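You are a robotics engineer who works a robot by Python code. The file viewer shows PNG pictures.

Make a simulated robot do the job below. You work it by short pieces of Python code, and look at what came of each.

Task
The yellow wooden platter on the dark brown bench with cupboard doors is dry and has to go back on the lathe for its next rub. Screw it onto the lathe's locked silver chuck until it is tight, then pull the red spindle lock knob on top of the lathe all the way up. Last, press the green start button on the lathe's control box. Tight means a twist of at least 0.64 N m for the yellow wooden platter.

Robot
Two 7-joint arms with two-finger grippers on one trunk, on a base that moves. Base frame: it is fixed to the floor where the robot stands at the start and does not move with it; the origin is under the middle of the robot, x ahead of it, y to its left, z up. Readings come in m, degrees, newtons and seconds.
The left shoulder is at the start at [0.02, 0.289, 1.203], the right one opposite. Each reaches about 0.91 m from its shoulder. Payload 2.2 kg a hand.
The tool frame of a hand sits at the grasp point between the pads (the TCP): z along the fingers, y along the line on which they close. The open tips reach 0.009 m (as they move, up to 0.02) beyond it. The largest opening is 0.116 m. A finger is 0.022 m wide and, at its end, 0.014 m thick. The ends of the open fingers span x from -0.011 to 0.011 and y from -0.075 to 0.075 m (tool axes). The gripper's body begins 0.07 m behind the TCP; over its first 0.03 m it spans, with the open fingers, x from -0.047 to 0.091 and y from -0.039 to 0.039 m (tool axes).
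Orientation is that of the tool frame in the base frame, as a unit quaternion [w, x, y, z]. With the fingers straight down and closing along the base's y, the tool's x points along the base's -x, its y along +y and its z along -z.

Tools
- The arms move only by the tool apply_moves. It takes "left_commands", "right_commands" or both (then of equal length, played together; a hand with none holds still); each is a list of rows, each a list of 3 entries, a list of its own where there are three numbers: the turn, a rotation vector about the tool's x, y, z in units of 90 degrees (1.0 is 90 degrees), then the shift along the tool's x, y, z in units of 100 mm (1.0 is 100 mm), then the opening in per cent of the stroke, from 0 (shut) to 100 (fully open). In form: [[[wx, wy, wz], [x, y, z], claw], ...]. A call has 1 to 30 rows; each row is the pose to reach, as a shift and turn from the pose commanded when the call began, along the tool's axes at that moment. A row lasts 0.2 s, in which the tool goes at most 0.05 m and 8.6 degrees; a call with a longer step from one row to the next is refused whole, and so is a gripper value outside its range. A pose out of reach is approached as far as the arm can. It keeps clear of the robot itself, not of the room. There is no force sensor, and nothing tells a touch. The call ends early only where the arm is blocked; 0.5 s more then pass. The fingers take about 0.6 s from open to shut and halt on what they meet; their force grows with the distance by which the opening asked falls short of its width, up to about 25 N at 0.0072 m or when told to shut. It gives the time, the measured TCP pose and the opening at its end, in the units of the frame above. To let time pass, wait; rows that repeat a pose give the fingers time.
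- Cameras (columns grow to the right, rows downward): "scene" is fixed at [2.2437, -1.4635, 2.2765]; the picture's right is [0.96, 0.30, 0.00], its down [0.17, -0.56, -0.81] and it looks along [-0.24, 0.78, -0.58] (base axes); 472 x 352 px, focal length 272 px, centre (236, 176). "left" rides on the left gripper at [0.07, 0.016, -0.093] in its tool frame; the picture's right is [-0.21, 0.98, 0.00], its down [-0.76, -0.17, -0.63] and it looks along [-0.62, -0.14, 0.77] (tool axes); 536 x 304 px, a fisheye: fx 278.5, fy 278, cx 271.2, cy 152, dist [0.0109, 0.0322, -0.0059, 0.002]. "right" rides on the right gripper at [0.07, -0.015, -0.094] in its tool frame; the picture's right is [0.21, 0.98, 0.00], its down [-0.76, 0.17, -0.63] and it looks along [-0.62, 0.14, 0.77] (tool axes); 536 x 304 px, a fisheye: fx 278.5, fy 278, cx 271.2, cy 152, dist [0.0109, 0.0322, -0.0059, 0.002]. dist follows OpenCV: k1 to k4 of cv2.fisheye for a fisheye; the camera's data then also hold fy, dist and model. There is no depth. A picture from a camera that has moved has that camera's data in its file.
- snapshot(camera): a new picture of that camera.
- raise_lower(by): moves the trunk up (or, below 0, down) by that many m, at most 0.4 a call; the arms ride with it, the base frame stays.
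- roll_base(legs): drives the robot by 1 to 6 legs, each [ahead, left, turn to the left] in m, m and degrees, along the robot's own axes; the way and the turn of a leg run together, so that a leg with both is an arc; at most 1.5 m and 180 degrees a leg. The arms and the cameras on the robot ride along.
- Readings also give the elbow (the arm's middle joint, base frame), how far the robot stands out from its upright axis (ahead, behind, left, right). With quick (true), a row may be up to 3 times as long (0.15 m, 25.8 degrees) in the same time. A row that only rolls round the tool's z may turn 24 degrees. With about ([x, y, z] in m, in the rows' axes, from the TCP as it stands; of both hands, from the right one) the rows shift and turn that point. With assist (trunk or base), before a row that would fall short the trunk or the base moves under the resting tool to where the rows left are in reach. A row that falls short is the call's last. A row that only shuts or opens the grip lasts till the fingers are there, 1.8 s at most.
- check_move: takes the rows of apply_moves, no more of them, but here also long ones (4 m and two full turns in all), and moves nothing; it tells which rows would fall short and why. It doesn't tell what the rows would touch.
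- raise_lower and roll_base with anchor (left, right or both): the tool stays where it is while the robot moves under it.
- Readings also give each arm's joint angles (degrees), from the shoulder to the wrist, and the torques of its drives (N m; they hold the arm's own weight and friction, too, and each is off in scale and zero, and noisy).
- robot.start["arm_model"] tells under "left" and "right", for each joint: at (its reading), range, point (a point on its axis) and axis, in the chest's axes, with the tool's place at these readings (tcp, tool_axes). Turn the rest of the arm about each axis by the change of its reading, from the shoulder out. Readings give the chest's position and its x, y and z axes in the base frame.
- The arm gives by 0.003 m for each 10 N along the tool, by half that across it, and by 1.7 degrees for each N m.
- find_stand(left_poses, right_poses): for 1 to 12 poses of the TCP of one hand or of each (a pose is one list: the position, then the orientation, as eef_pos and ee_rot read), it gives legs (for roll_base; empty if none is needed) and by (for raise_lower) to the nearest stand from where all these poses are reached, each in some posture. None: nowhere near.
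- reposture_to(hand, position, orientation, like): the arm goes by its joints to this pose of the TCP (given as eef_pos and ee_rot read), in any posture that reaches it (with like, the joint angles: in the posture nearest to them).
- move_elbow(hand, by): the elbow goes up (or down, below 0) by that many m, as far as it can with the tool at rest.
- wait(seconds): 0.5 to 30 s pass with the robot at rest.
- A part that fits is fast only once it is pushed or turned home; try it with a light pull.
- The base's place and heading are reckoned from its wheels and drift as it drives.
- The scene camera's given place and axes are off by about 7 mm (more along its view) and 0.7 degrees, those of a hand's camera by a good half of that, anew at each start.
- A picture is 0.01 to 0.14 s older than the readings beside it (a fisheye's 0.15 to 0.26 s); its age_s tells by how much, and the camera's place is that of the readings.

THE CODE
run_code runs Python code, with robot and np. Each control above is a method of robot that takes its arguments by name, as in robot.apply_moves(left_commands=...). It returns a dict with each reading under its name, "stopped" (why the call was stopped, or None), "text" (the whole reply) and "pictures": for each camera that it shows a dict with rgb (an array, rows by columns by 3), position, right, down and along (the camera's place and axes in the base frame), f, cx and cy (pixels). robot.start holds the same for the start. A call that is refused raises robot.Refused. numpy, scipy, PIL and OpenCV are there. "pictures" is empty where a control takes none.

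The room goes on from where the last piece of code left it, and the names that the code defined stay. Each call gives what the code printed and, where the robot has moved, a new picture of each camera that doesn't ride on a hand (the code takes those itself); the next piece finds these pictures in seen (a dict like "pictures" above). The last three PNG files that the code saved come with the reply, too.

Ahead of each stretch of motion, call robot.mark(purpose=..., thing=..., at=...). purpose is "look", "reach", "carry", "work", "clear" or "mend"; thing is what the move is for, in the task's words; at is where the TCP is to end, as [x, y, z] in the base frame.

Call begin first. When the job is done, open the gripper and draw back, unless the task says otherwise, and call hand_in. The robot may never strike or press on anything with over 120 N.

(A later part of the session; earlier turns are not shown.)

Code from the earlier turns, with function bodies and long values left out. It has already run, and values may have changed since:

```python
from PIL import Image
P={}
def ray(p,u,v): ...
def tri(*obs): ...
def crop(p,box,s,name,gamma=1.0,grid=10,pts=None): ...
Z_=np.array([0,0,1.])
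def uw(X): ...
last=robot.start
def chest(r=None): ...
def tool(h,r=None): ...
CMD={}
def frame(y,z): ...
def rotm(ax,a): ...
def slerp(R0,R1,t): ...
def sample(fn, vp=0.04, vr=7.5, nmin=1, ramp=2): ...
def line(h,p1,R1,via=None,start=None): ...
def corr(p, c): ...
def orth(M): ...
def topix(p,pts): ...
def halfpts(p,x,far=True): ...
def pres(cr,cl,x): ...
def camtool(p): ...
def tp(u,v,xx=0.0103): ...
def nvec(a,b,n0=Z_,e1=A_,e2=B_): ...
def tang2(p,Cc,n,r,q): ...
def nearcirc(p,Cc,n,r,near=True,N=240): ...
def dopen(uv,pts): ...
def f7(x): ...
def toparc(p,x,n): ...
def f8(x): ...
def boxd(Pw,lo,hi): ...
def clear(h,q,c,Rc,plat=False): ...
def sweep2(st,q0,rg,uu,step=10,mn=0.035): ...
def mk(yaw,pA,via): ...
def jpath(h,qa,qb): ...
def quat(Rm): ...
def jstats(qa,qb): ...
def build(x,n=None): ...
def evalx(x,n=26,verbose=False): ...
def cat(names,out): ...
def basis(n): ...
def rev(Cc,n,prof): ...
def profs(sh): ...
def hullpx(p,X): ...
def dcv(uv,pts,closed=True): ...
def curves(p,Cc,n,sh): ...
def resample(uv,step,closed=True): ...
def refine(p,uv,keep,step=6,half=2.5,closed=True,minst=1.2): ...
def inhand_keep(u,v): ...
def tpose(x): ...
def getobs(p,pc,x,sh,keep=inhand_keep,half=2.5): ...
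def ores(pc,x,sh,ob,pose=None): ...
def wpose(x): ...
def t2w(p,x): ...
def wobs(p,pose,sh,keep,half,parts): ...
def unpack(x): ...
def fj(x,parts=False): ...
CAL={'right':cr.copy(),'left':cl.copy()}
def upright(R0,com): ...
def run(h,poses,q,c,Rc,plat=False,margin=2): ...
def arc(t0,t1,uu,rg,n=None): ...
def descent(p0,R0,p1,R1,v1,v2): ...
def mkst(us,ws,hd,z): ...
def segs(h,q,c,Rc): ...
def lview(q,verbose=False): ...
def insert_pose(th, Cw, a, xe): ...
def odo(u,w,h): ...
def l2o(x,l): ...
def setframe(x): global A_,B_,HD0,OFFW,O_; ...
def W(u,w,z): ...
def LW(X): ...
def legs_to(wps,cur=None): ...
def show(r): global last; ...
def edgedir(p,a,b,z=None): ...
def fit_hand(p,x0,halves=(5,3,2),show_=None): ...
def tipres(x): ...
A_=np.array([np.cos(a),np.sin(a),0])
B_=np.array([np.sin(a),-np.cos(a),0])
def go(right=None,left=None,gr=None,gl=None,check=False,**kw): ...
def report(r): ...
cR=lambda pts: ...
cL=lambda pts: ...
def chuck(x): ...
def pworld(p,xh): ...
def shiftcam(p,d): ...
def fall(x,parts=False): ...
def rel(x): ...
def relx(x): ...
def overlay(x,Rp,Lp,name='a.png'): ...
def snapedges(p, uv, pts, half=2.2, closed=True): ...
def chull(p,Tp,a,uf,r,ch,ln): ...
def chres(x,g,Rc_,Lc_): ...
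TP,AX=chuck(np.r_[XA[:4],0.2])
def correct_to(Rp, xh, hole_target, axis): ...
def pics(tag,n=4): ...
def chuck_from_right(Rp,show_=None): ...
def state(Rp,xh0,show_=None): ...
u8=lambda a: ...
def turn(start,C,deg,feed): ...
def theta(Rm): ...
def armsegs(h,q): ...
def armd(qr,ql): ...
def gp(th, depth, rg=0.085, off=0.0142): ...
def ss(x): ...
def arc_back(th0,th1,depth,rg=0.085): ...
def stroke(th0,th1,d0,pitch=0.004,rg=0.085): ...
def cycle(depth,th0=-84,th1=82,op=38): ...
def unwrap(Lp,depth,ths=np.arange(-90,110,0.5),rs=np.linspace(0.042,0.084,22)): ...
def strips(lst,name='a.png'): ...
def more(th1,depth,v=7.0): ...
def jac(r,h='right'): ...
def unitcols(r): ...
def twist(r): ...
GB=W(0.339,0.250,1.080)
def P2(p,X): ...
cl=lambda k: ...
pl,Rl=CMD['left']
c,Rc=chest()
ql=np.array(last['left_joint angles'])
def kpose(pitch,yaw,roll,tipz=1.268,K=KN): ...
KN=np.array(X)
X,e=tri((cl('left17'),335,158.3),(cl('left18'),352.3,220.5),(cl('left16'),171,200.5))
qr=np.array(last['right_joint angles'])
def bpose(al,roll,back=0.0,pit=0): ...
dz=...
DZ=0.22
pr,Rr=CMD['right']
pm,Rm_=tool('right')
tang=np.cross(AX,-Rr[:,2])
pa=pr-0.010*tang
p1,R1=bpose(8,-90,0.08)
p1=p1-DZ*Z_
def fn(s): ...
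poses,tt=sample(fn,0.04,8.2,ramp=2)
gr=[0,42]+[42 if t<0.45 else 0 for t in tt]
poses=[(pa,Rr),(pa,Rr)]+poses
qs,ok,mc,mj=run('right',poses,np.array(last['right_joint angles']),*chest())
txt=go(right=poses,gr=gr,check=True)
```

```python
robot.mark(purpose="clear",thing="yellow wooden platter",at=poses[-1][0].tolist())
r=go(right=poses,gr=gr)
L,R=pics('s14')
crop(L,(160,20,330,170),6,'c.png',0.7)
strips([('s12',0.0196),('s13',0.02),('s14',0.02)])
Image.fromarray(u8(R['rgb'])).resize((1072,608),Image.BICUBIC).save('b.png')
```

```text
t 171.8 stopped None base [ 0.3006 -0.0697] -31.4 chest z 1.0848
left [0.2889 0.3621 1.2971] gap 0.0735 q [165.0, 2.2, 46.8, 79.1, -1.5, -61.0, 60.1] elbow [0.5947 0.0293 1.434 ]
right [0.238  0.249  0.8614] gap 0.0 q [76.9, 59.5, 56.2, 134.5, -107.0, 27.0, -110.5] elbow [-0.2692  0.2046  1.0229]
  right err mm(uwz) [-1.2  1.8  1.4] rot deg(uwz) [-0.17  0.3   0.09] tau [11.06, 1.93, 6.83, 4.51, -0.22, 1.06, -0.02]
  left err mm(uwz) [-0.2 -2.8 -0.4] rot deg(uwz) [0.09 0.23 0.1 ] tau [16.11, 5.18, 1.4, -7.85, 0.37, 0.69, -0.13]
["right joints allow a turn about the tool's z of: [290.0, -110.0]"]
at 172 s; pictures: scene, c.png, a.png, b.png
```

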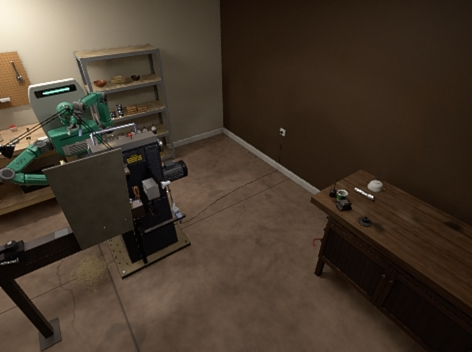

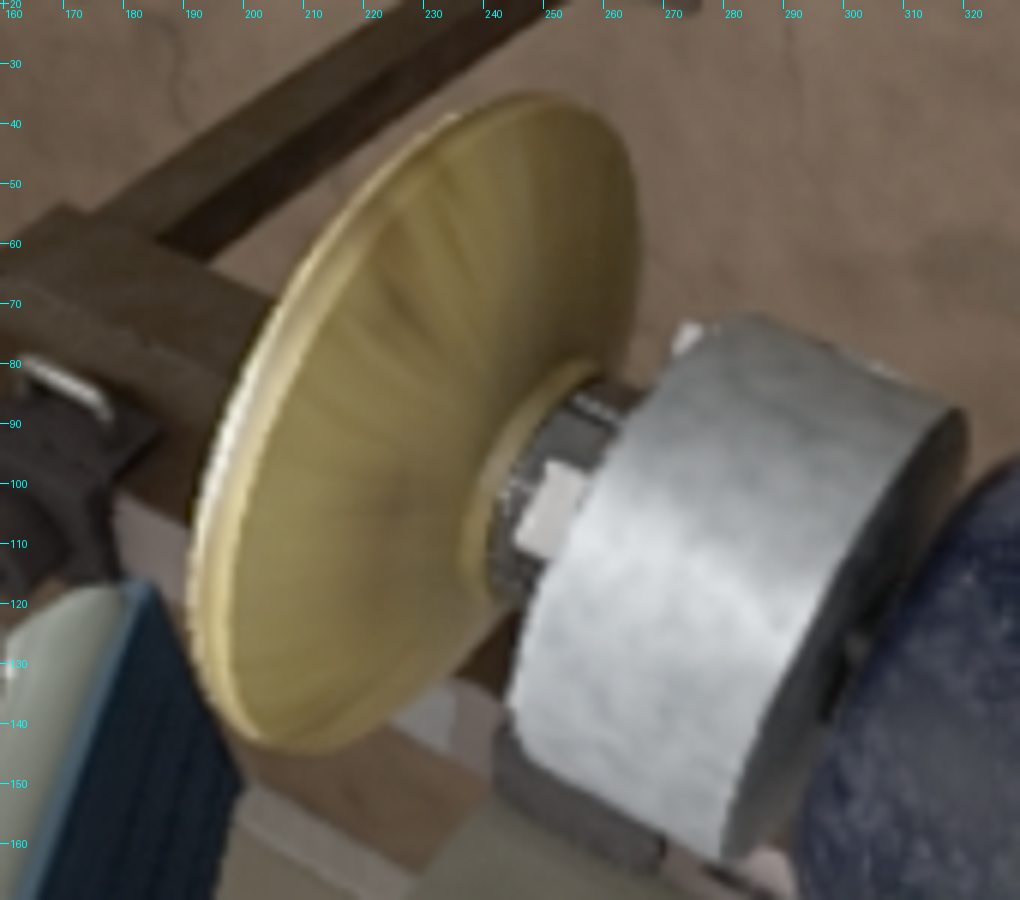

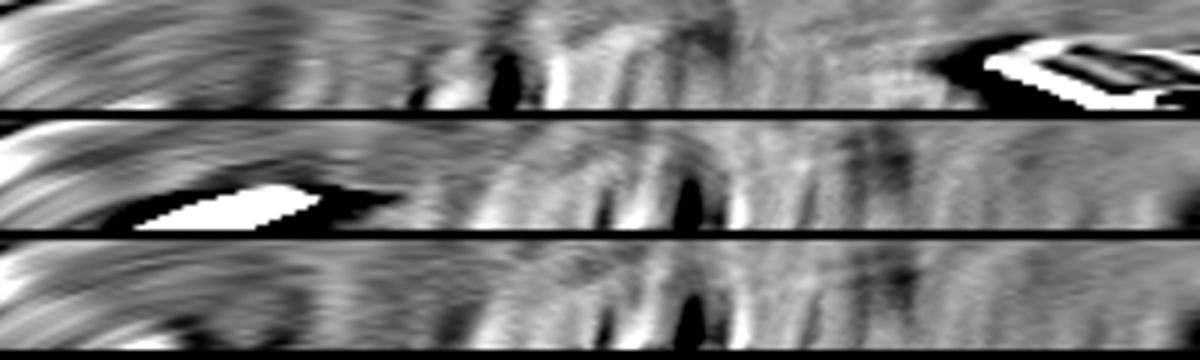

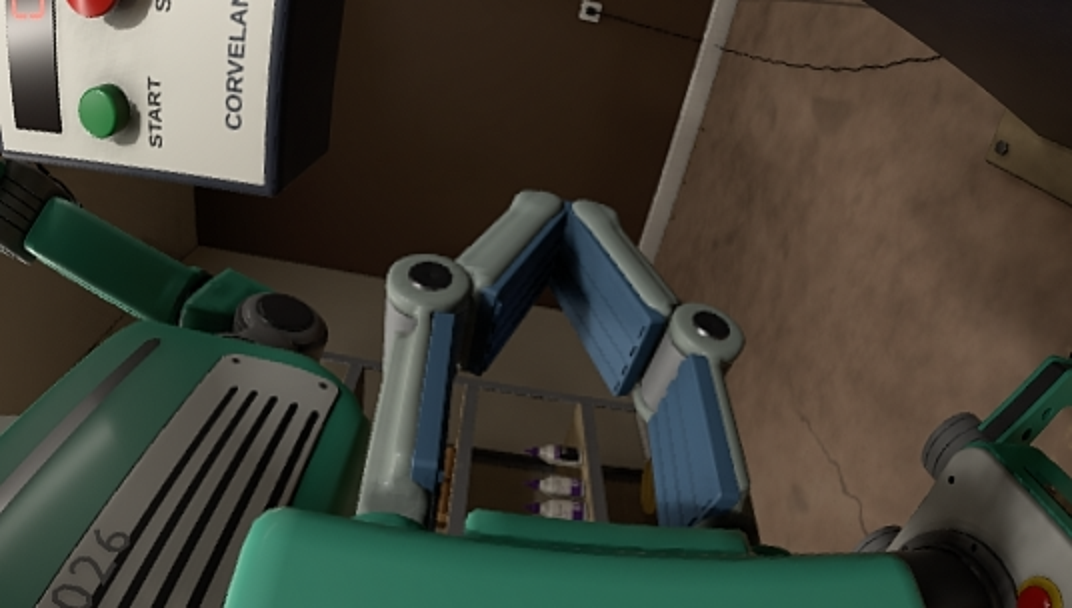

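```python
uvp=P2(corr(R,CAL['right']),GB)[0]; print(uvp); assert np.hypot(*(uvp-[49,55]))<20
robot.mark(purpose="reach",thing="red spindle lock knob",at=(tool('left')[0]+DZ*Z_).tolist())
r=robot.raise_lower(by=DZ); CMD.clear(); show(r)
r=robot.wait(seconds=0.5); show(r)
L,R=pics('s15')
Image.fromarray(u8(L['rgb'])).resize((1072,608),Image.BICUBIC).save('a.png')
Image.fromarray(u8(R['rgb'])).resize((1072,608),Image.BICUBIC).save('b.png')
print(P2(corr(R,CAL['right']),GB),P2(corr(L,CAL['left']),KN))
```

```text
[32.42211321 44.96662846]
t 175.1 stopped None base [ 0.3006 -0.0697] -31.4 chest z 1.3021
left [0.287  0.3617 1.5176] gap 0.0735 q [165.1, 2.1, 46.7, 78.8, -1.3, -61.3, 60.0] elbow [0.5905 0.032  1.65  ]
right [0.2368 0.2506 1.0817] gap 0.0 q [76.9, 59.8, 56.5, 134.8, -107.0, 26.7, -110.4] elbow [-0.2642  0.2033  1.2399]
t 175.6 stopped None base [ 0.3006 -0.0697] -31.4 chest z 1.3022
left [0.287  0.3617 1.5179] gap 0.0735 q [165.1, 2.1, 46.7, 78.8, -1.3, -61.3, 60.0] elbow [0.5905 0.032  1.65  ]
right [0.2368 0.2507 1.0821] gap 0.0 q [76.9, 59.8, 56.5, 134.8, -107.0, 26.7, -110.4] elbow [-0.2642  0.2033  1.2399]
[[276.97024505  77.31375382]] [[499.46254603 232.27005659]]
at 176 s; pictures: scene, a.png, b.png
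```

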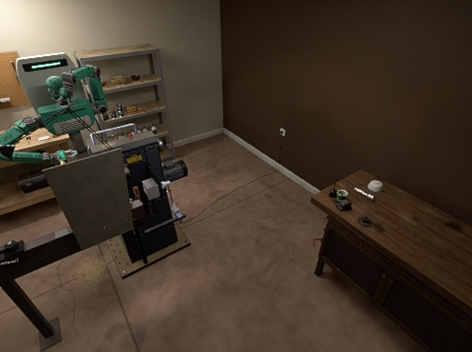

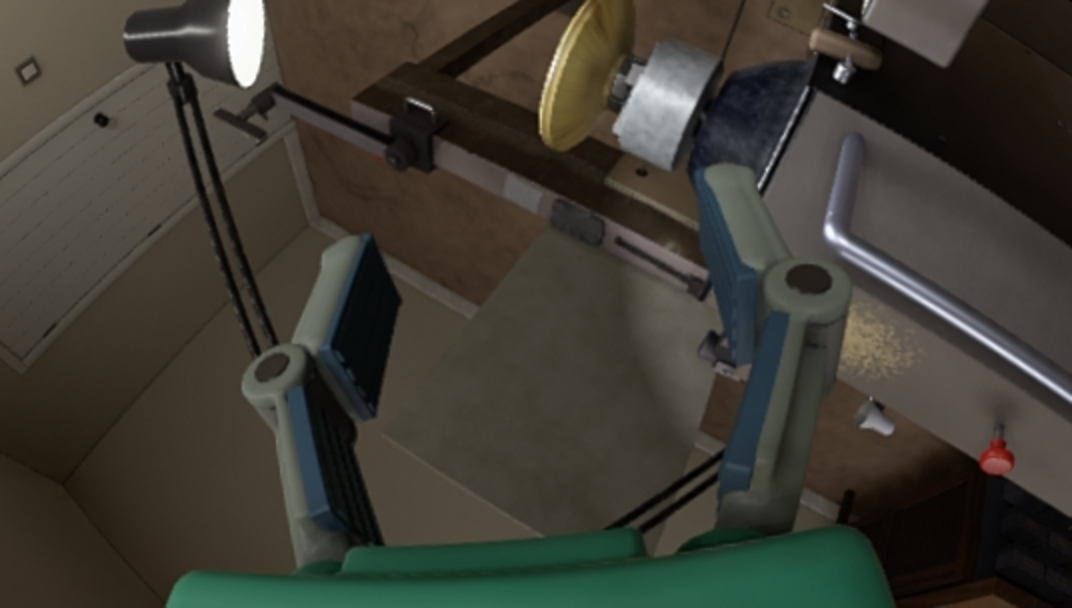

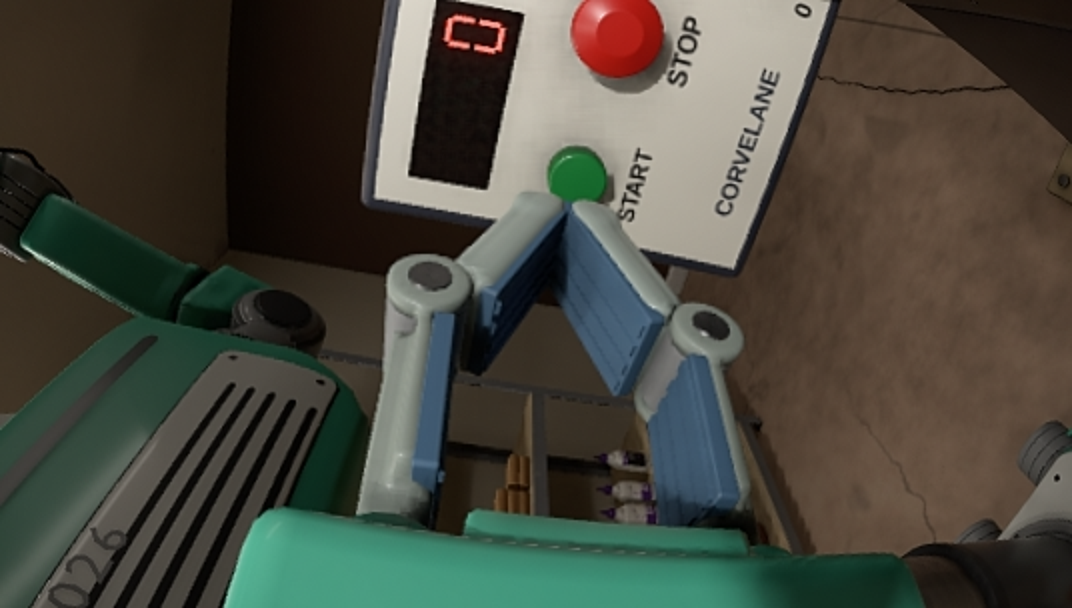

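```python
crop(L,(475,200,525,250),14,'a.png',0.8,pts=P2(corr(L,CAL['left']),KN))
crop(R,(255,55,325,115),12,'b.png',0.8)
crop(P['rights14'],(20,25,90,85),12,'c.png',0.8)
```

```text
at 176 s; pictures: a.png, b.png, c.png
```

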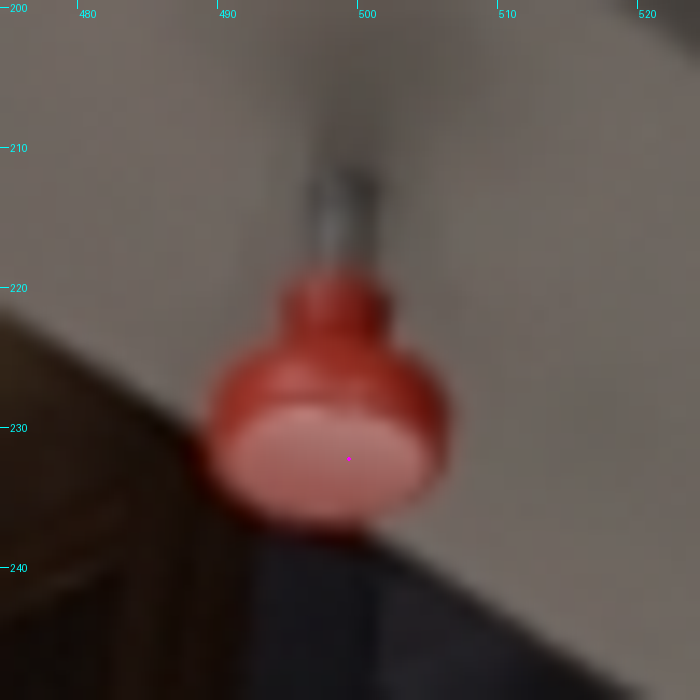

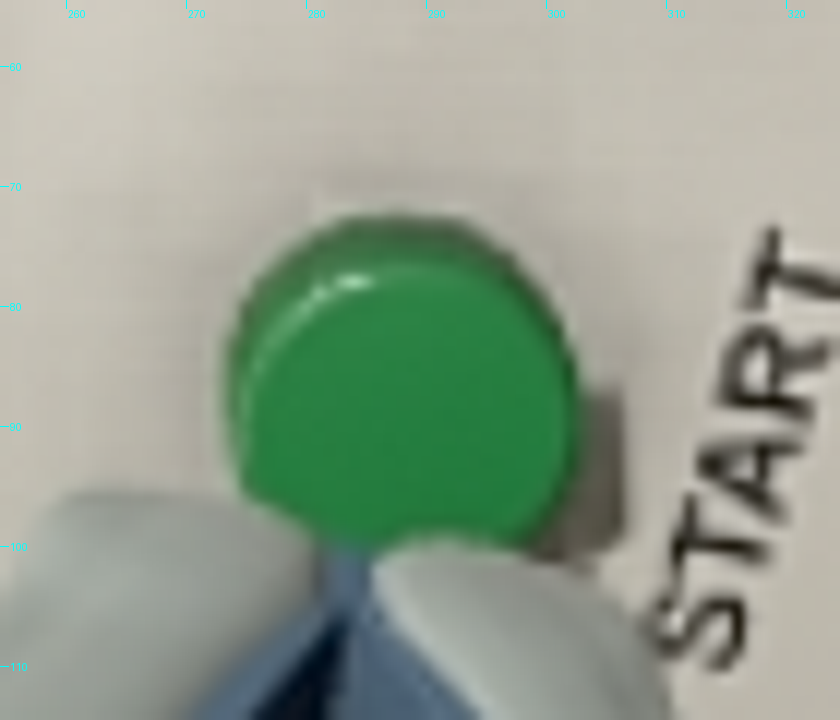

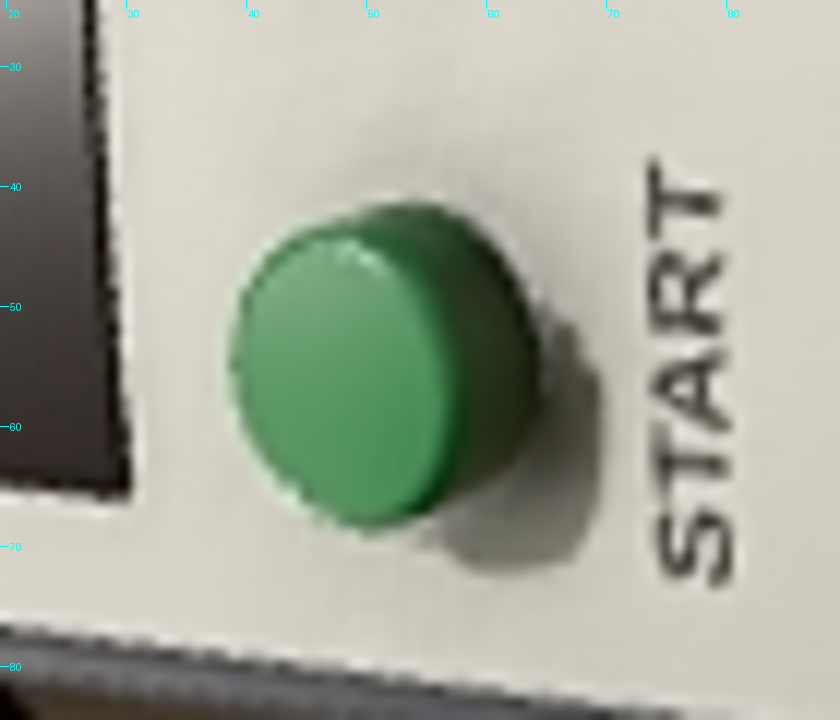

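```python
cr=lambda k:corr(P[k],CAL['right'])
X,e=tri((cr('rights14'),48.2,56),(cr('rights15'),288.6,89.9)); print('button',LW(X),e); GB2=np.array(X)
X,e=tri((cl('left17'),340.5,176.5),(cl('left18'),358.5,249),(cl('left16'),166,217.3),(cl('lefts15'),497.6,232.6)); print('top',LW(X),e); KN=np.array(X)
p1,R1=kpose(77,10,-80,K=KN); pl,Rl=tool('left'); pp=p1-0.06*R1[:,2]
fn=line('left',pp,R1,via=(pl+pp)/2+0.07*Z_+0.06*(pp-pl)/np.linalg.norm(pp-pl)); poses,tt=sample(fn,0.04,8)
qs,ok,mc,mj=run('left',poses,np.array(last['left_joint angles']),*chest()); print(len(poses),ok,mc,mj,qs[-1].round())
print([LW(p).round(2).tolist() for p,_ in poses[::2]])
txt=go(left=poses,gl=52,check=True); print(txt); assert 'every row' in txt and mc[1]>0.03
robot.mark(purpose="reach",thing="red spindle lock knob",at=p1.tolist())
r=go(left=poses,gl=52)
r=robot.wait(seconds=0.5); show(r); report(r)
L,R=pics('s16')
uv=P2(corr(L,CAL['left']),KN); print(uv)
Image.fromarray(u8(L['rgb'])).resize((1072,608),Image.BICUBIC).save('a.png')
u0,v0=uv[0].astype(int); crop(L,(u0-50,max(v0-60,0),u0+50,v0+40),9,'b.png',0.8,pts=uv)
```

```text
button [0.3462 0.2392 1.0676] [0.0005, 0.0005]
top [0.6432 0.6051 1.2868] [0.0005, 0.0025, 0.0014, 0.0018]
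14 True [0.257 0.069 0.138] 5 [132.   1.   8.  45.  -9. -75.  89.]
[[0.3, 0.37, 1.52], [0.35, 0.4, 1.5], [0.41, 0.44, 1.48], [0.47, 0.48, 1.46], [0.53, 0.52, 1.43], [0.59, 0.56, 1.39], [0.63, 0.58, 1.35]]
every row is in reach
t 178.8 stopped None base [ 0.3006 -0.0697] -31.4 chest z 1.3038
left [0.6411 0.591  1.3416] gap 0.0584 q [133.4, 1.4, 7.4, 46.4, -7.9, -74.4, 88.7] elbow [0.6245 0.2008 1.5313]
right [0.2369 0.2509 1.0828] gap 0.0 q [76.8, 59.9, 56.4, 134.9, -107.2, 26.8, -110.5] elbow [-0.2646  0.2042  1.2397]
  left err mm(uwz) [ 1.   3.1 -1.4] rot deg(uwz) [ 0.28 -0.34 -0.06] tau [31.37, -0.73, 0.2, -7.18, 0.15, 0.28, -0.17]
["left joints allow a turn about the tool's z of: [280.0, -90.0]"]
t 179.3 stopped None base [ 0.3006 -0.0697] -31.4 chest z 1.3038
left [0.641  0.5907 1.342 ] gap 0.0584 q [133.5, 1.4, 7.4, 46.6, -7.9, -74.3, 88.6] elbow [0.6245 0.2008 1.5313]
right [0.2368 0.2507 1.0829] gap 0.0 q [76.8, 59.9, 56.4, 134.9, -107.2, 26.8, -110.5] elbow [-0.2646  0.2042  1.2397]
  left err mm(uwz) [ 0.8  2.7 -1. ] rot deg(uwz) [ 0.13 -0.29 -0.05] tau [30.48, -0.2, 0.57, -7.63, 0.21, 0.19, -0.19]
[[267.41440661  84.77077531]]
at 179 s; pictures: scene, a.png, b.png
```

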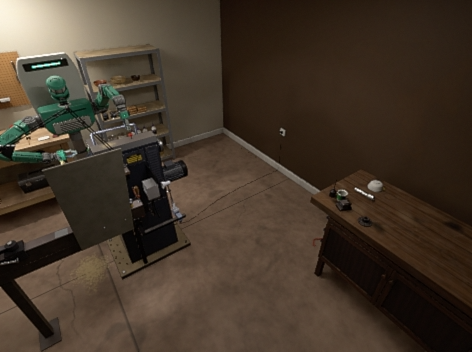

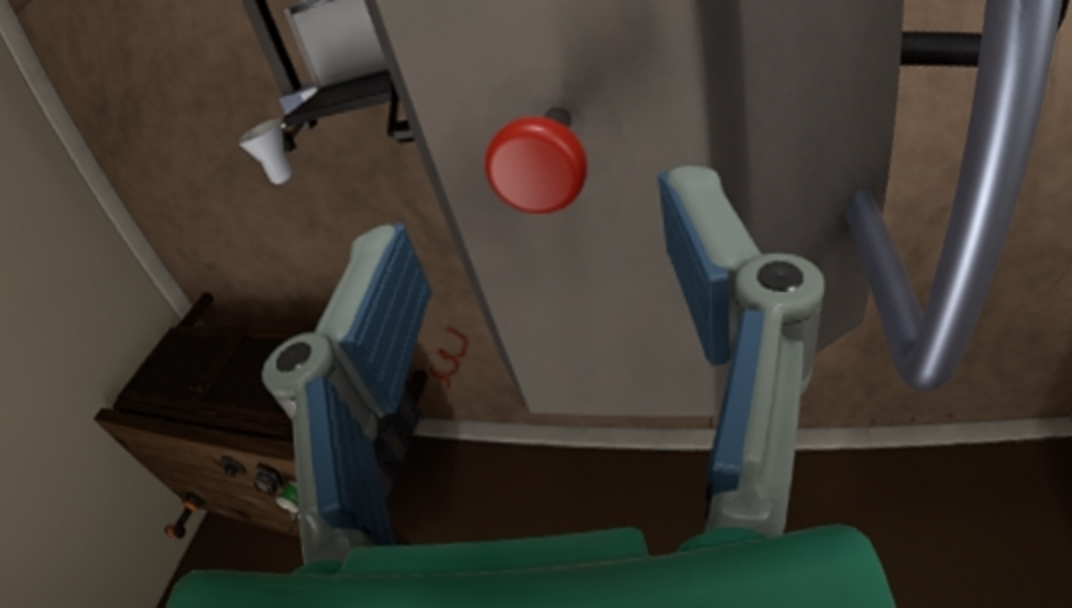

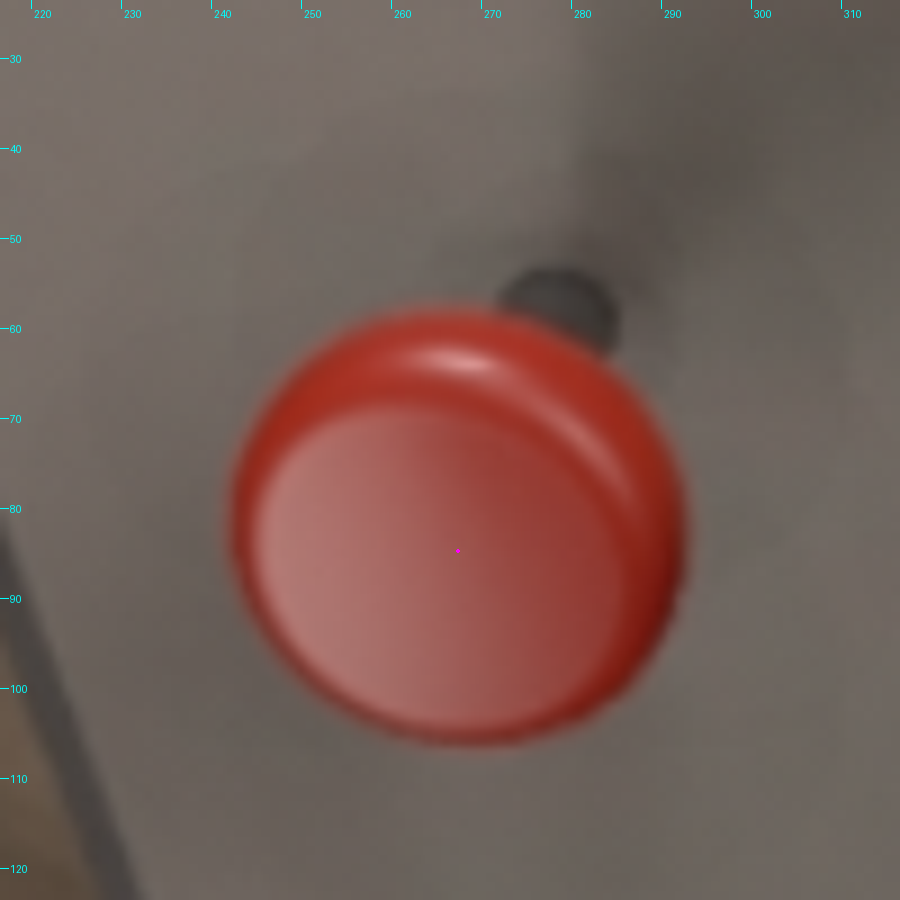

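```python
X,e=tri((cl('lefts16'),265.3,86.3),(cl('lefts15'),497.6,232.6),(cl('left18'),358.5,249),(cl('left16'),166,217.3)); print('top',LW(X),e)
Xb,e=tri((cl('lefts16'),278.5,59.3),(cl('lefts15'),499,213),(cl('left18'),352.3,220.5),(cl('left16'),171,200.5)); print('base',LW(Xb),e)
o,dv=ray(cl('lefts16'),265.3,86.3); K=o+dv*(X[2]-o[2])/dv[2]; print('on ray',LW(K),'dtcp',uw(L['dtcp']))
p0,R0=CMD['left']; off=tool('left')[0]-p0
head=K-0.006*Z_
p1=head-R0[:,2]*0.003-off*0.7      # head's middle just beyond the TCP, the tips 15 mm below it
print(LW(p1),'tips',LW(p1+off+0.0187*R0[:,2]))
poses,tt=sample(line('left',p1,R0),0.02,8,ramp=1)
robot.mark(purpose="reach",thing="red spindle lock knob",at=p1.tolist())
r=go(left=poses+[poses[-1]],gl=[52]*len(poses)+[0])
r=robot.wait(seconds=0.5); show(r); report(r)
L,R=pics('s17')
Image.fromarray(u8(L['rgb'])).resize((1072,608),Image.BICUBIC).save('a.png')
```

```text
top [0.6435 0.6056 1.2865] [0.0011, 0.0015, 0.0024, 0.002]
base [0.6432 0.6051 1.2464] [0.0016, 0.0014, 0.0031, 0.0024]
on ray [0.6442 0.6067 1.2865] dtcp [ 0.0007 -0.0004 -0.0018]
[0.6436 0.6042 1.2841] tips [0.6451 0.611  1.2649]
t 181.7 stopped None base [ 0.3006 -0.0697] -31.4 chest z 1.3037
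left [0.6439 0.6065 1.2809] gap 0.0229 q [128.8, 1.2, 6.6, 48.2, -7.7, -68.1, 88.6] elbow [0.6233 0.22   1.5089]
right [0.2372 0.2493 1.0821] gap 0.0 q [76.8, 59.9, 56.3, 134.9, -107.3, 26.8, -110.4] elbow [-0.2646  0.2042  1.2397]
  left err mm(uwz) [ 0.3  2.4 -3.2] rot deg(uwz) [ 0.18 -0.14 -0.03] tau [34.28, -0.36, 0.54, -9.74, 0.02, 1.72, -0.21]
["left joints allow a turn about the tool's z of: [280.0, -90.0]"]
t 182.2 stopped None base [ 0.3006 -0.0697] -31.4 chest z 1.3037
left [0.6439 0.6065 1.2809] gap 0.0229 q [128.8, 1.2, 6.6, 48.2, -7.7, -68.1, 88.6] elbow [0.6233 0.22   1.5089]
right [0.2371 0.2494 1.0821] gap 0.0 q [76.8, 59.9, 56.3, 134.9, -107.3, 26.8, -110.4] elbow [-0.2646  0.2042  1.2397]
  left err mm(uwz) [ 0.3  2.4 -3.2] rot deg(uwz) [ 0.28 -0.09 -0.03] tau [34.48, -0.36, 0.46, -9.84, 0.08, 1.79, -0.16]
at 182 s; pictures: scene, a.png
```

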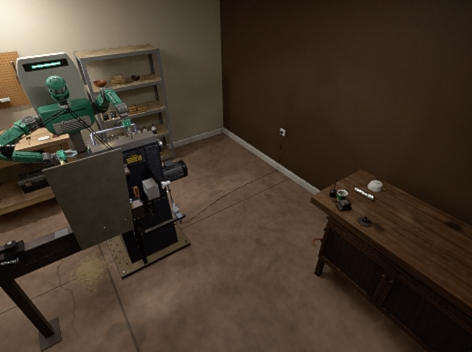

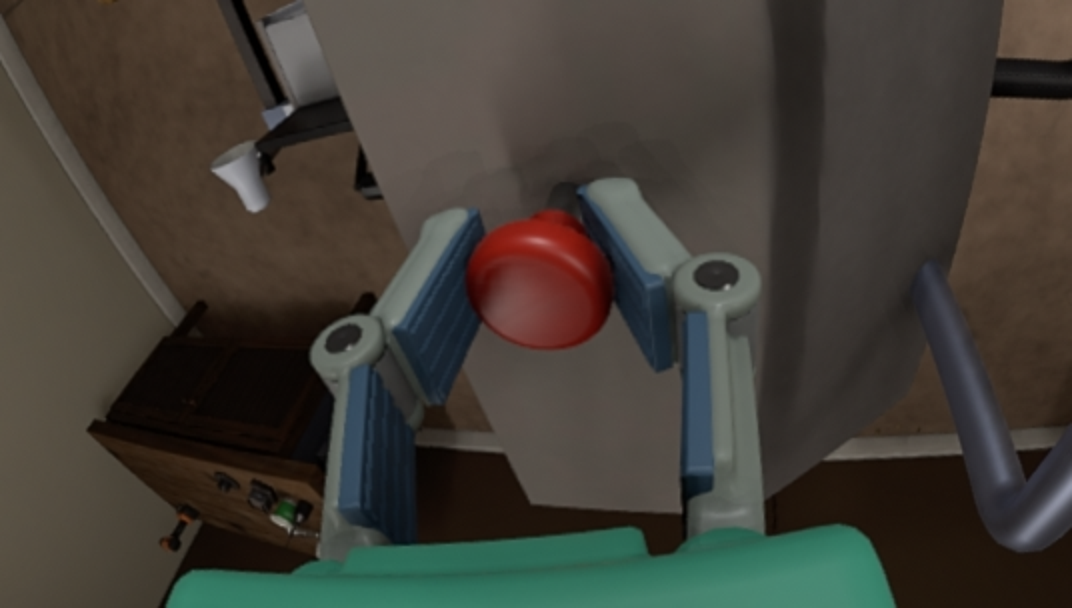

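```python
KL=[last]
def pull(dz,n):
    p0,R0=CMD['left']; p1=p0+dz*Z_
    robot.mark(purpose="work",thing="red spindle lock knob",at=p1.tolist())
    go(left=[(p0+(p1-p0)*(i+1)/n,R0) for i in range(n)],gl=0); r=robot.wait(seconds=0.5); show(r); report(r); KL.append(r)
    t,Rt,pts,axs=jac(r,'left'); print('lever z',np.einsum('ij,ij->i',axs,np.cross(t-pts,Z_)).round(2),'rise mm',round((r['left_eef_pos'][2]-KL[0]['left_eef_pos'][2])*1000,1))
    return r
r=pull(0.02,4)
L,R=pics('s18')
Image.fromarray(u8(L['rgb'])).resize((1072,608),Image.BICUBIC).save('a.png')
```

```text
t 183.3 stopped None base [ 0.3005 -0.0698] -31.4 chest z 1.3037
left [0.6447 0.6061 1.2962] gap 0.0229 q [129.0, 1.0, 6.6, 45.9, -7.5, -70.7, 88.4] elbow [0.6233 0.2188 1.5118]
right [0.2374 0.2498 1.0818] gap 0.0 q [76.8, 59.9, 56.3, 134.9, -107.3, 26.8, -110.4] elbow [-0.2646  0.2042  1.2397]
  left err mm(uwz) [ 1.1  1.9 -7.9] rot deg(uwz) [ 0.44 -0.14 -0.03] tau [41.85, -0.1, 0.02, -13.02, -0.06, 2.82, -0.18]
["left joints allow a turn about the tool's z of: [270.0, -90.0]"]
t 183.8 stopped None base [ 0.3006 -0.0697] -31.4 chest z 1.3037
left [0.6447 0.6061 1.2962] gap 0.0229 q [129.1, 1.0, 6.6, 46.0, -7.5, -70.6, 88.4] elbow [0.6233 0.2188 1.5118]
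right [0.2374 0.2497 1.0821] gap 0.0 q [76.8, 60.0, 56.3, 134.9, -107.3, 26.8, -110.4] elbow [-0.2646  0.2042  1.2397]
  left err mm(uwz) [ 1.1  1.9 -7.9] rot deg(uwz) [ 0.44 -0.14 -0.03] tau [41.89, 0.01, 0.09, -12.66, -0.06, 2.51, -0.24]
lever z [ 0.68  0.01  0.02 -0.38 -0.01  0.05  0.  ] rise mm 15.3
at 184 s; pictures: scene, a.png
```

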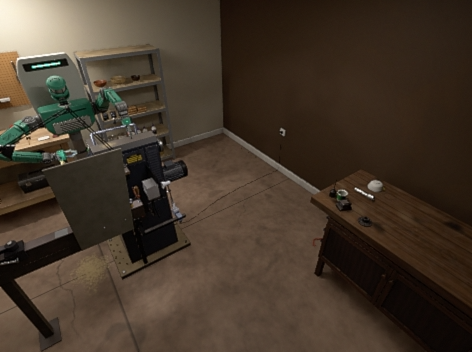

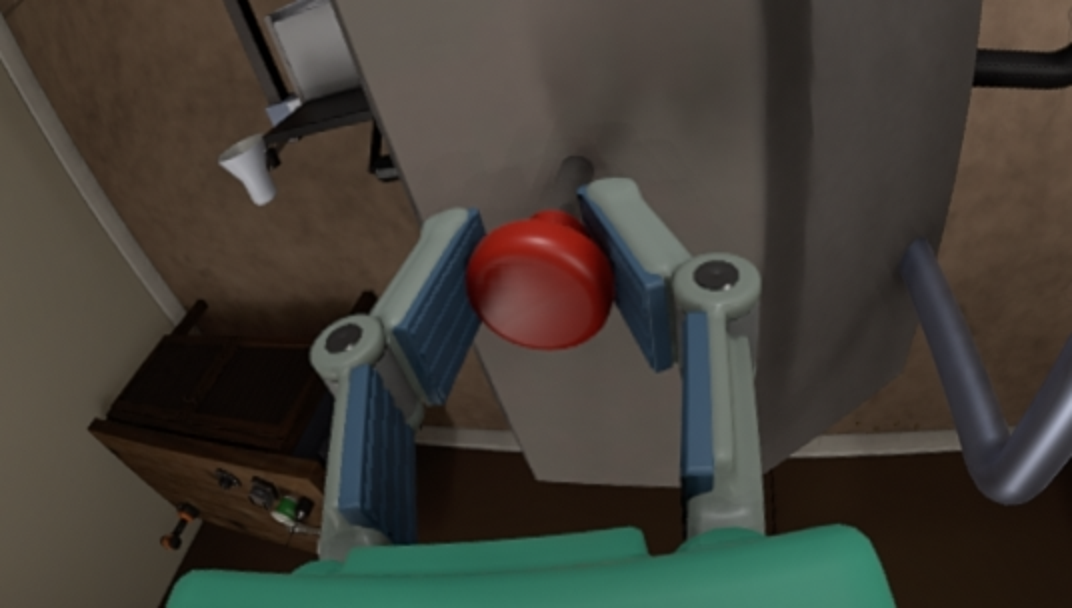

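```python
r=pull(0.004,2)
L,R=pics('s19')
Image.fromarray(u8(L['rgb'])).resize((1072,608),Image.BICUBIC).save('a.png')
```

```text
t 184.3 stopped None base [ 0.3006 -0.0697] -31.4 chest z 1.3029
left [0.6446 0.6062 1.2962] gap 0.0229 q [129.1, 1.0, 6.6, 46.0, -7.5, -70.8, 88.4] elbow [0.6208 0.2198 1.513 ]
right [0.2372 0.2492 1.0821] gap 0.0 q [76.8, 60.0, 56.3, 134.9, -107.3, 26.8, -110.4] elbow [-0.2621  0.2019  1.2424]
  left err mm(uwz) [  1.1   2.  -11.9] rot deg(uwz) [ 0.69 -0.15 -0.03] tau [47.47, 0.27, 0.17, -16.56, -0.11, 3.12, -0.24]
["left joints allow a turn about the tool's z of: [270.0, -90.0]"]
t 184.8 stopped None base [ 0.3006 -0.0697] -31.4 chest z 1.3029
left [0.6446 0.6062 1.2962] gap 0.0229 q [129.1, 1.0, 6.6, 46.1, -7.5, -70.7, 88.4] elbow [0.6208 0.2198 1.513 ]
right [0.2373 0.2491 1.0822] gap 0.0 q [76.8, 60.0, 56.3, 135.0, -107.3, 26.8, -110.5] elbow [-0.2621  0.2019  1.2424]
  left err mm(uwz) [  1.1   2.  -11.9] rot deg(uwz) [ 0.69 -0.15 -0.03] tau [47.29, 0.43, 0.22, -15.95, -0.17, 3.21, -0.18]
lever z [ 0.68  0.01  0.02 -0.38 -0.01  0.04  0.  ] rise mm 15.3
at 185 s; pictures: scene, a.png
```

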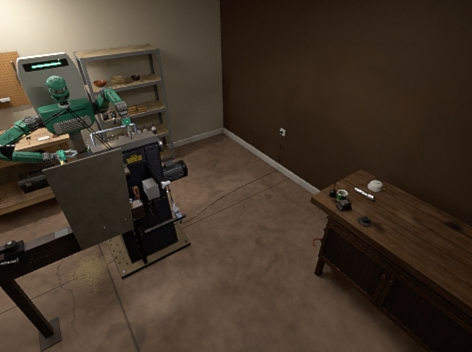

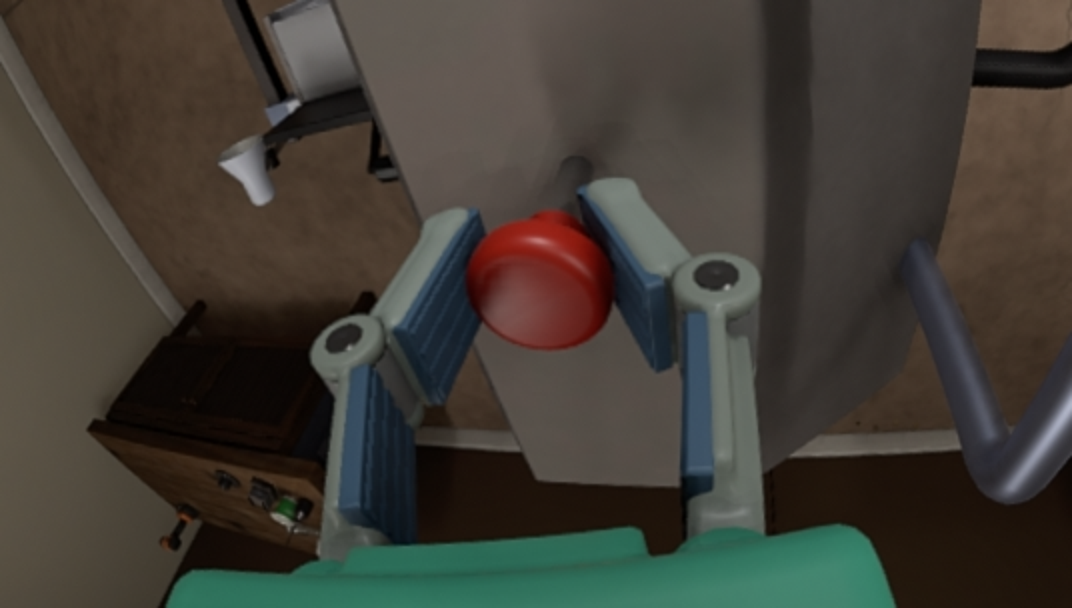

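```python
p0,R0=CMD['left']; pa=p0-0.007*Z_
pe=W(0.625,0.50,1.43)
fn=line('left',pe,R0,via=pa-0.11*R0[:,2],start=(pa,R0)); poses,tt=sample(fn,0.035,8)
poses=[(pa,R0),(pa,R0)]+poses; gl=[0]+[55]*(len(poses)-1)
qs,ok,mc,mj=run('left',poses,np.array(last['left_joint angles']),*chest()); print(len(poses),ok,mc,mj,qs[-1].round())
txt=go(left=poses,gl=gl,check=True); print(txt); assert 'every row' in txt
robot.mark(purpose="clear",thing="red spindle lock knob",at=pe.tolist())
r=go(left=poses,gl=gl)
r=robot.wait(seconds=1.0); show(r)
L,R=pics('s20')
Lc=cl('lefts20'); uv=P2(Lc,np.array([K,K+0.0153*Z_,[K[0],K[1],1.2464]])); print(uv)
Image.fromarray(u8(L['rgb'])).resize((1072,608),Image.BICUBIC).save('a.png')
u0,v0=uv[1].astype(int); crop(L,(max(u0-40,0),max(v0-50,0),u0+60,v0+40),9,'b.png',0.8,pts=uv)
Image.fromarray(u8(R['rgb'])).resize((1072,608),Image.BICUBIC).save('c.png')
```

```text
10 True [0.295 0.058 0.207] 6 [152.   1.   7.  64.  -7. -76.  90.]
every row is in reach
t 188.0 stopped None base [ 0.3005 -0.0698] -31.4 chest z 1.3043
left [0.6274 0.5016 1.4326] gap 0.0629 q [152.0, 2.3, 8.3, 63.7, -8.2, -75.8, 90.7] elbow [0.6192 0.1163 1.6138]
right [0.2369 0.2492 1.082 ] gap 0.0 q [76.8, 59.8, 56.3, 134.7, -107.3, 26.9, -110.3] elbow [-0.2653  0.2032  1.2408]
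  left err mm(uwz) [2.4 1.6 2.6] rot deg(uwz) [-0.09 -0.13  0.01] tau [24.25, -0.76, 0.4, -7.97, 0.18, 0.11, -0.19]
["left joints allow a turn about the tool's z of: [290.0, -100.0]"]
t 189.0 stopped None base [ 0.3006 -0.0697] -31.4 chest z 1.3043
left [0.6265 0.501  1.4322] gap 0.0629 q [152.1, 2.3, 8.3, 63.8, -8.3, -75.7, 90.7] elbow [0.622  0.1138 1.6147]
right [0.2369 0.2489 1.0821] gap 0.0 q [76.8, 59.8, 56.3, 134.8, -107.3, 26.9, -110.3] elbow [-0.265   0.2048  1.2422]
[[204.53151679  61.65165678]
 [198.20216579  68.63983394]
 [218.97540827  46.12016761]]
at 189 s; pictures: scene, a.png, b.png, c.png
```

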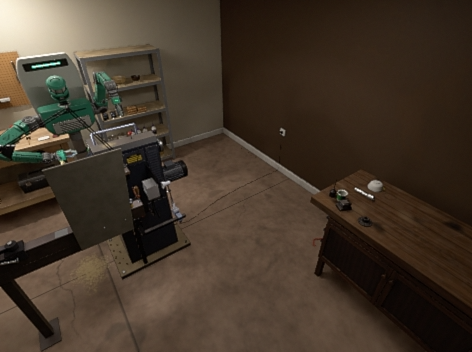

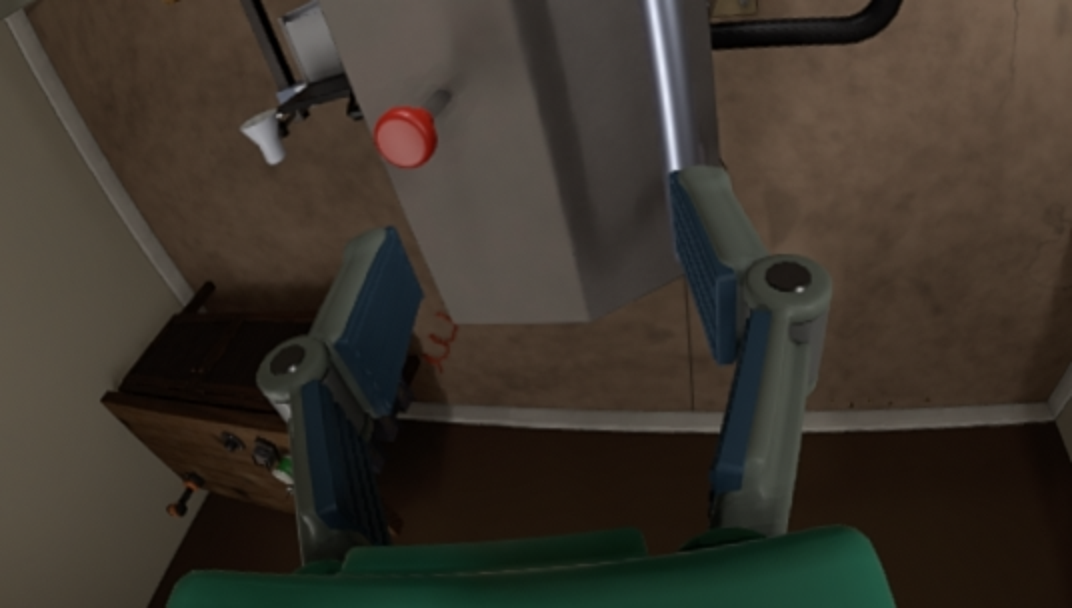

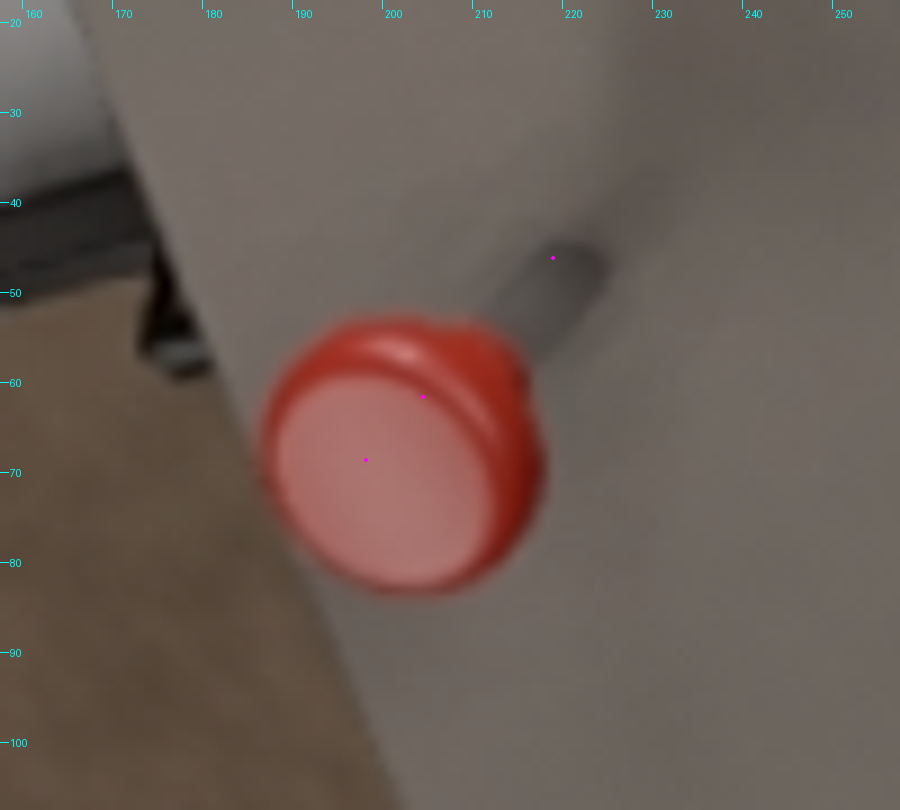

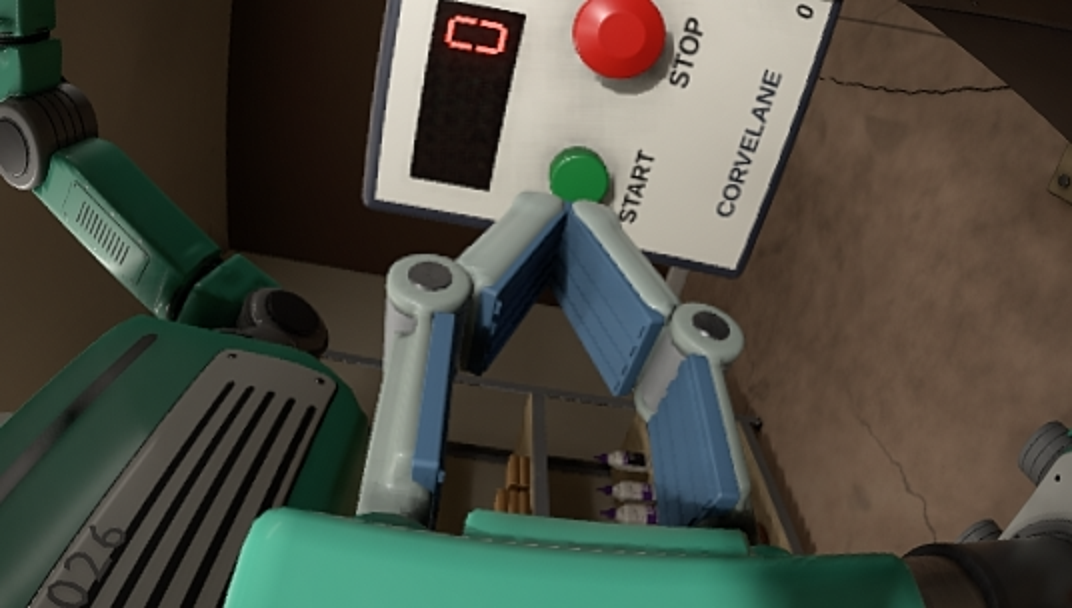

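```python
o,dv=ray(cr('rights20'),289.6,90.2); X=o+dv*((GB2-o)@A_)/(dv@A_); print('on ray',LW(X),uw(R['dtcp']))
G=(X+GB2)/2
p0,R0=tool('right'); p1=G-0.02*R0[:,2]; pin=p1+0.0055*A_
fn=line('right',p1-0.006*A_,R0,via=p1-0.05*A_); poses,tt=sample(fn,0.025,8,ramp=1)
poses+=[(p1,R0),(pin,R0)]
print([LW(p+0.02*R0[:,2]).tolist() for p,_ in poses])
txt=go(right=poses,gr=0,check=True); print(txt); assert 'every row' in txt
robot.mark(purpose="work",thing="green start button",at=pin.tolist())
r=go(right=poses,gr=0)
L,R=pics('s21',n=2)
Image.fromarray(u8(R['rgb'])).resize((1072,608),Image.BICUBIC).save('a.png')
```

```text
on ray [0.3462 0.2399 1.0655] [ 0.0004 -0.0021 -0.0001]
[[0.2665, 0.2489, 1.0786], [0.2868, 0.2443, 1.0727], [0.3079, 0.2413, 1.0688], [0.3294, 0.2398, 1.0668], [0.3402, 0.2396, 1.0666], [0.3462, 0.2396, 1.0666], [0.3517, 0.2396, 1.0666]]
every row is in reach
t 190.6 stopped None base [ 0.2999 -0.0697] -31.4 chest z 1.3037
left [0.6212 0.5027 1.4334] gap 0.0629 q [152.1, 2.4, 8.3, 63.7, -8.3, -75.8, 90.6] elbow [0.62   0.1125 1.6115]
right [0.3244 0.2375 1.0644] gap 0.0 q [68.1, 43.5, 64.2, 131.1, -78.2, 27.8, -139.5] elbow [-0.1877  0.2592  1.1884]
  left err mm(uwz) [-3.8  2.7  3.4] rot deg(uwz) [-0.01  0.29 -0.1 ] tau [23.87, 0.43, 0.21, -7.35, 0.11, 0.33, -0.19]
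  right err mm(uwz) [-7.5  0.6 -2. ] rot deg(uwz) [-0.06  0.1   0.04] tau [13.03, -1.67, 9.36, 3.25, -0.12, 0.61, 0.0]
["right joints allow a turn about the tool's z of: [360.0, -40.0]"]
at 192 s; pictures: scene, a.png
```

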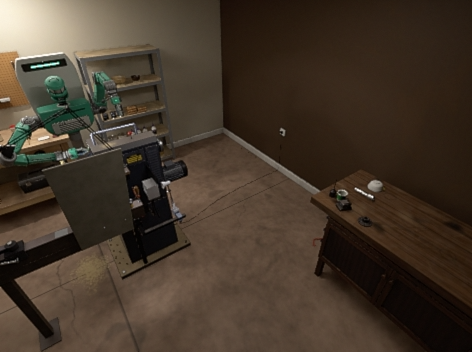

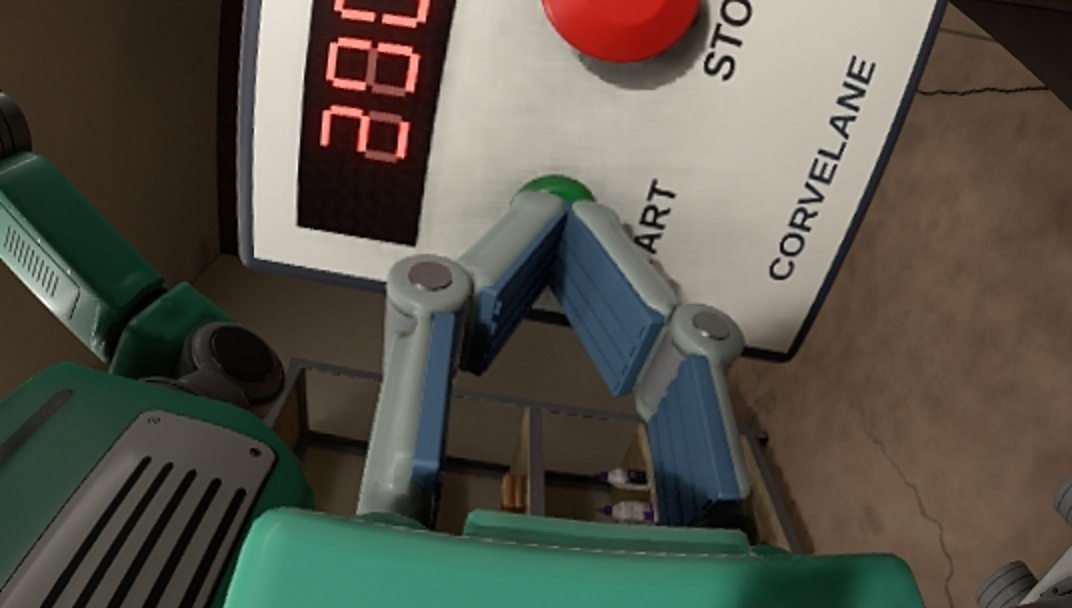

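```python
p0,R0=CMD['right']; pe=p0-0.13*A_-0.01*B_
poses,tt=sample(line('right',pe,R0,via=p0-0.07*A_),0.035,8,ramp=1)
gr=[0 if t<0.35 else 60 for t in tt]
txt=go(right=poses,gr=gr,check=True); print(txt); assert 'every row' in txt
robot.mark(purpose="clear",thing="green start button",at=pe.tolist())
r=go(right=poses,gr=gr)
r=robot.wait(seconds=3); show(r)
L,R=pics('s22',n=2)
Image.fromarray(u8(R['rgb'])).resize((1072,608),Image.BICUBIC).save('a.png')
Image.fromarray(u8(L['rgb'])).resize((1072,608),Image.BICUBIC).save('b.png')
S=robot.snapshot(camera='scene')['pictures']['scene']
crop(S,(0,70,200,260),5,'c.png',0.7)
print(P2(S,TP-0.024*AX))
```

```text
every row is in reach
t 196.4 stopped None base [ 0.3006 -0.0697] -31.4 chest z 1.3036
left [0.6265 0.501  1.4315] gap 0.0629 q [152.1, 2.4, 8.3, 63.7, -8.3, -75.8, 90.6] elbow [0.62   0.1125 1.6115]
right [0.2027 0.2282 1.0684] gap 0.0684 q [77.9, 65.3, 49.9, 136.0, -117.7, 29.4, -105.3] elbow [-0.2884  0.1763  1.2482]
  left err mm(uwz) [1.5 1.  1.5] rot deg(uwz) [-0.02  0.04 -0.12] tau [23.79, 0.33, 0.36, -7.71, 0.21, 0.2, -0.22]
  right err mm(uwz) [0.8 1.4 2. ] rot deg(uwz) [-0.03 -0.41 -0.11] tau [7.94, 2.05, 6.31, 4.78, -0.04, 1.14, 0.0]
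["right joints allow a turn about the tool's z of: [290.0, -110.0]"]
t 199.5 stopped None base [ 0.3006 -0.0697] -31.4 chest z 1.3036
left [0.6266 0.5011 1.4314] gap 0.0629 q [152.1, 2.3, 8.3, 63.7, -8.3, -75.8, 90.7] elbow [0.62   0.1125 1.6115]
right [0.2024 0.2281 1.068 ] gap 0.0684 q [77.9, 65.4, 49.8, 136.0, -117.8, 29.6, -105.3] elbow [-0.2879  0.1736  1.2461]
[[ 64.21262345 170.26387368]]
at 201 s; pictures: scene, a.png, b.png, c.png
```

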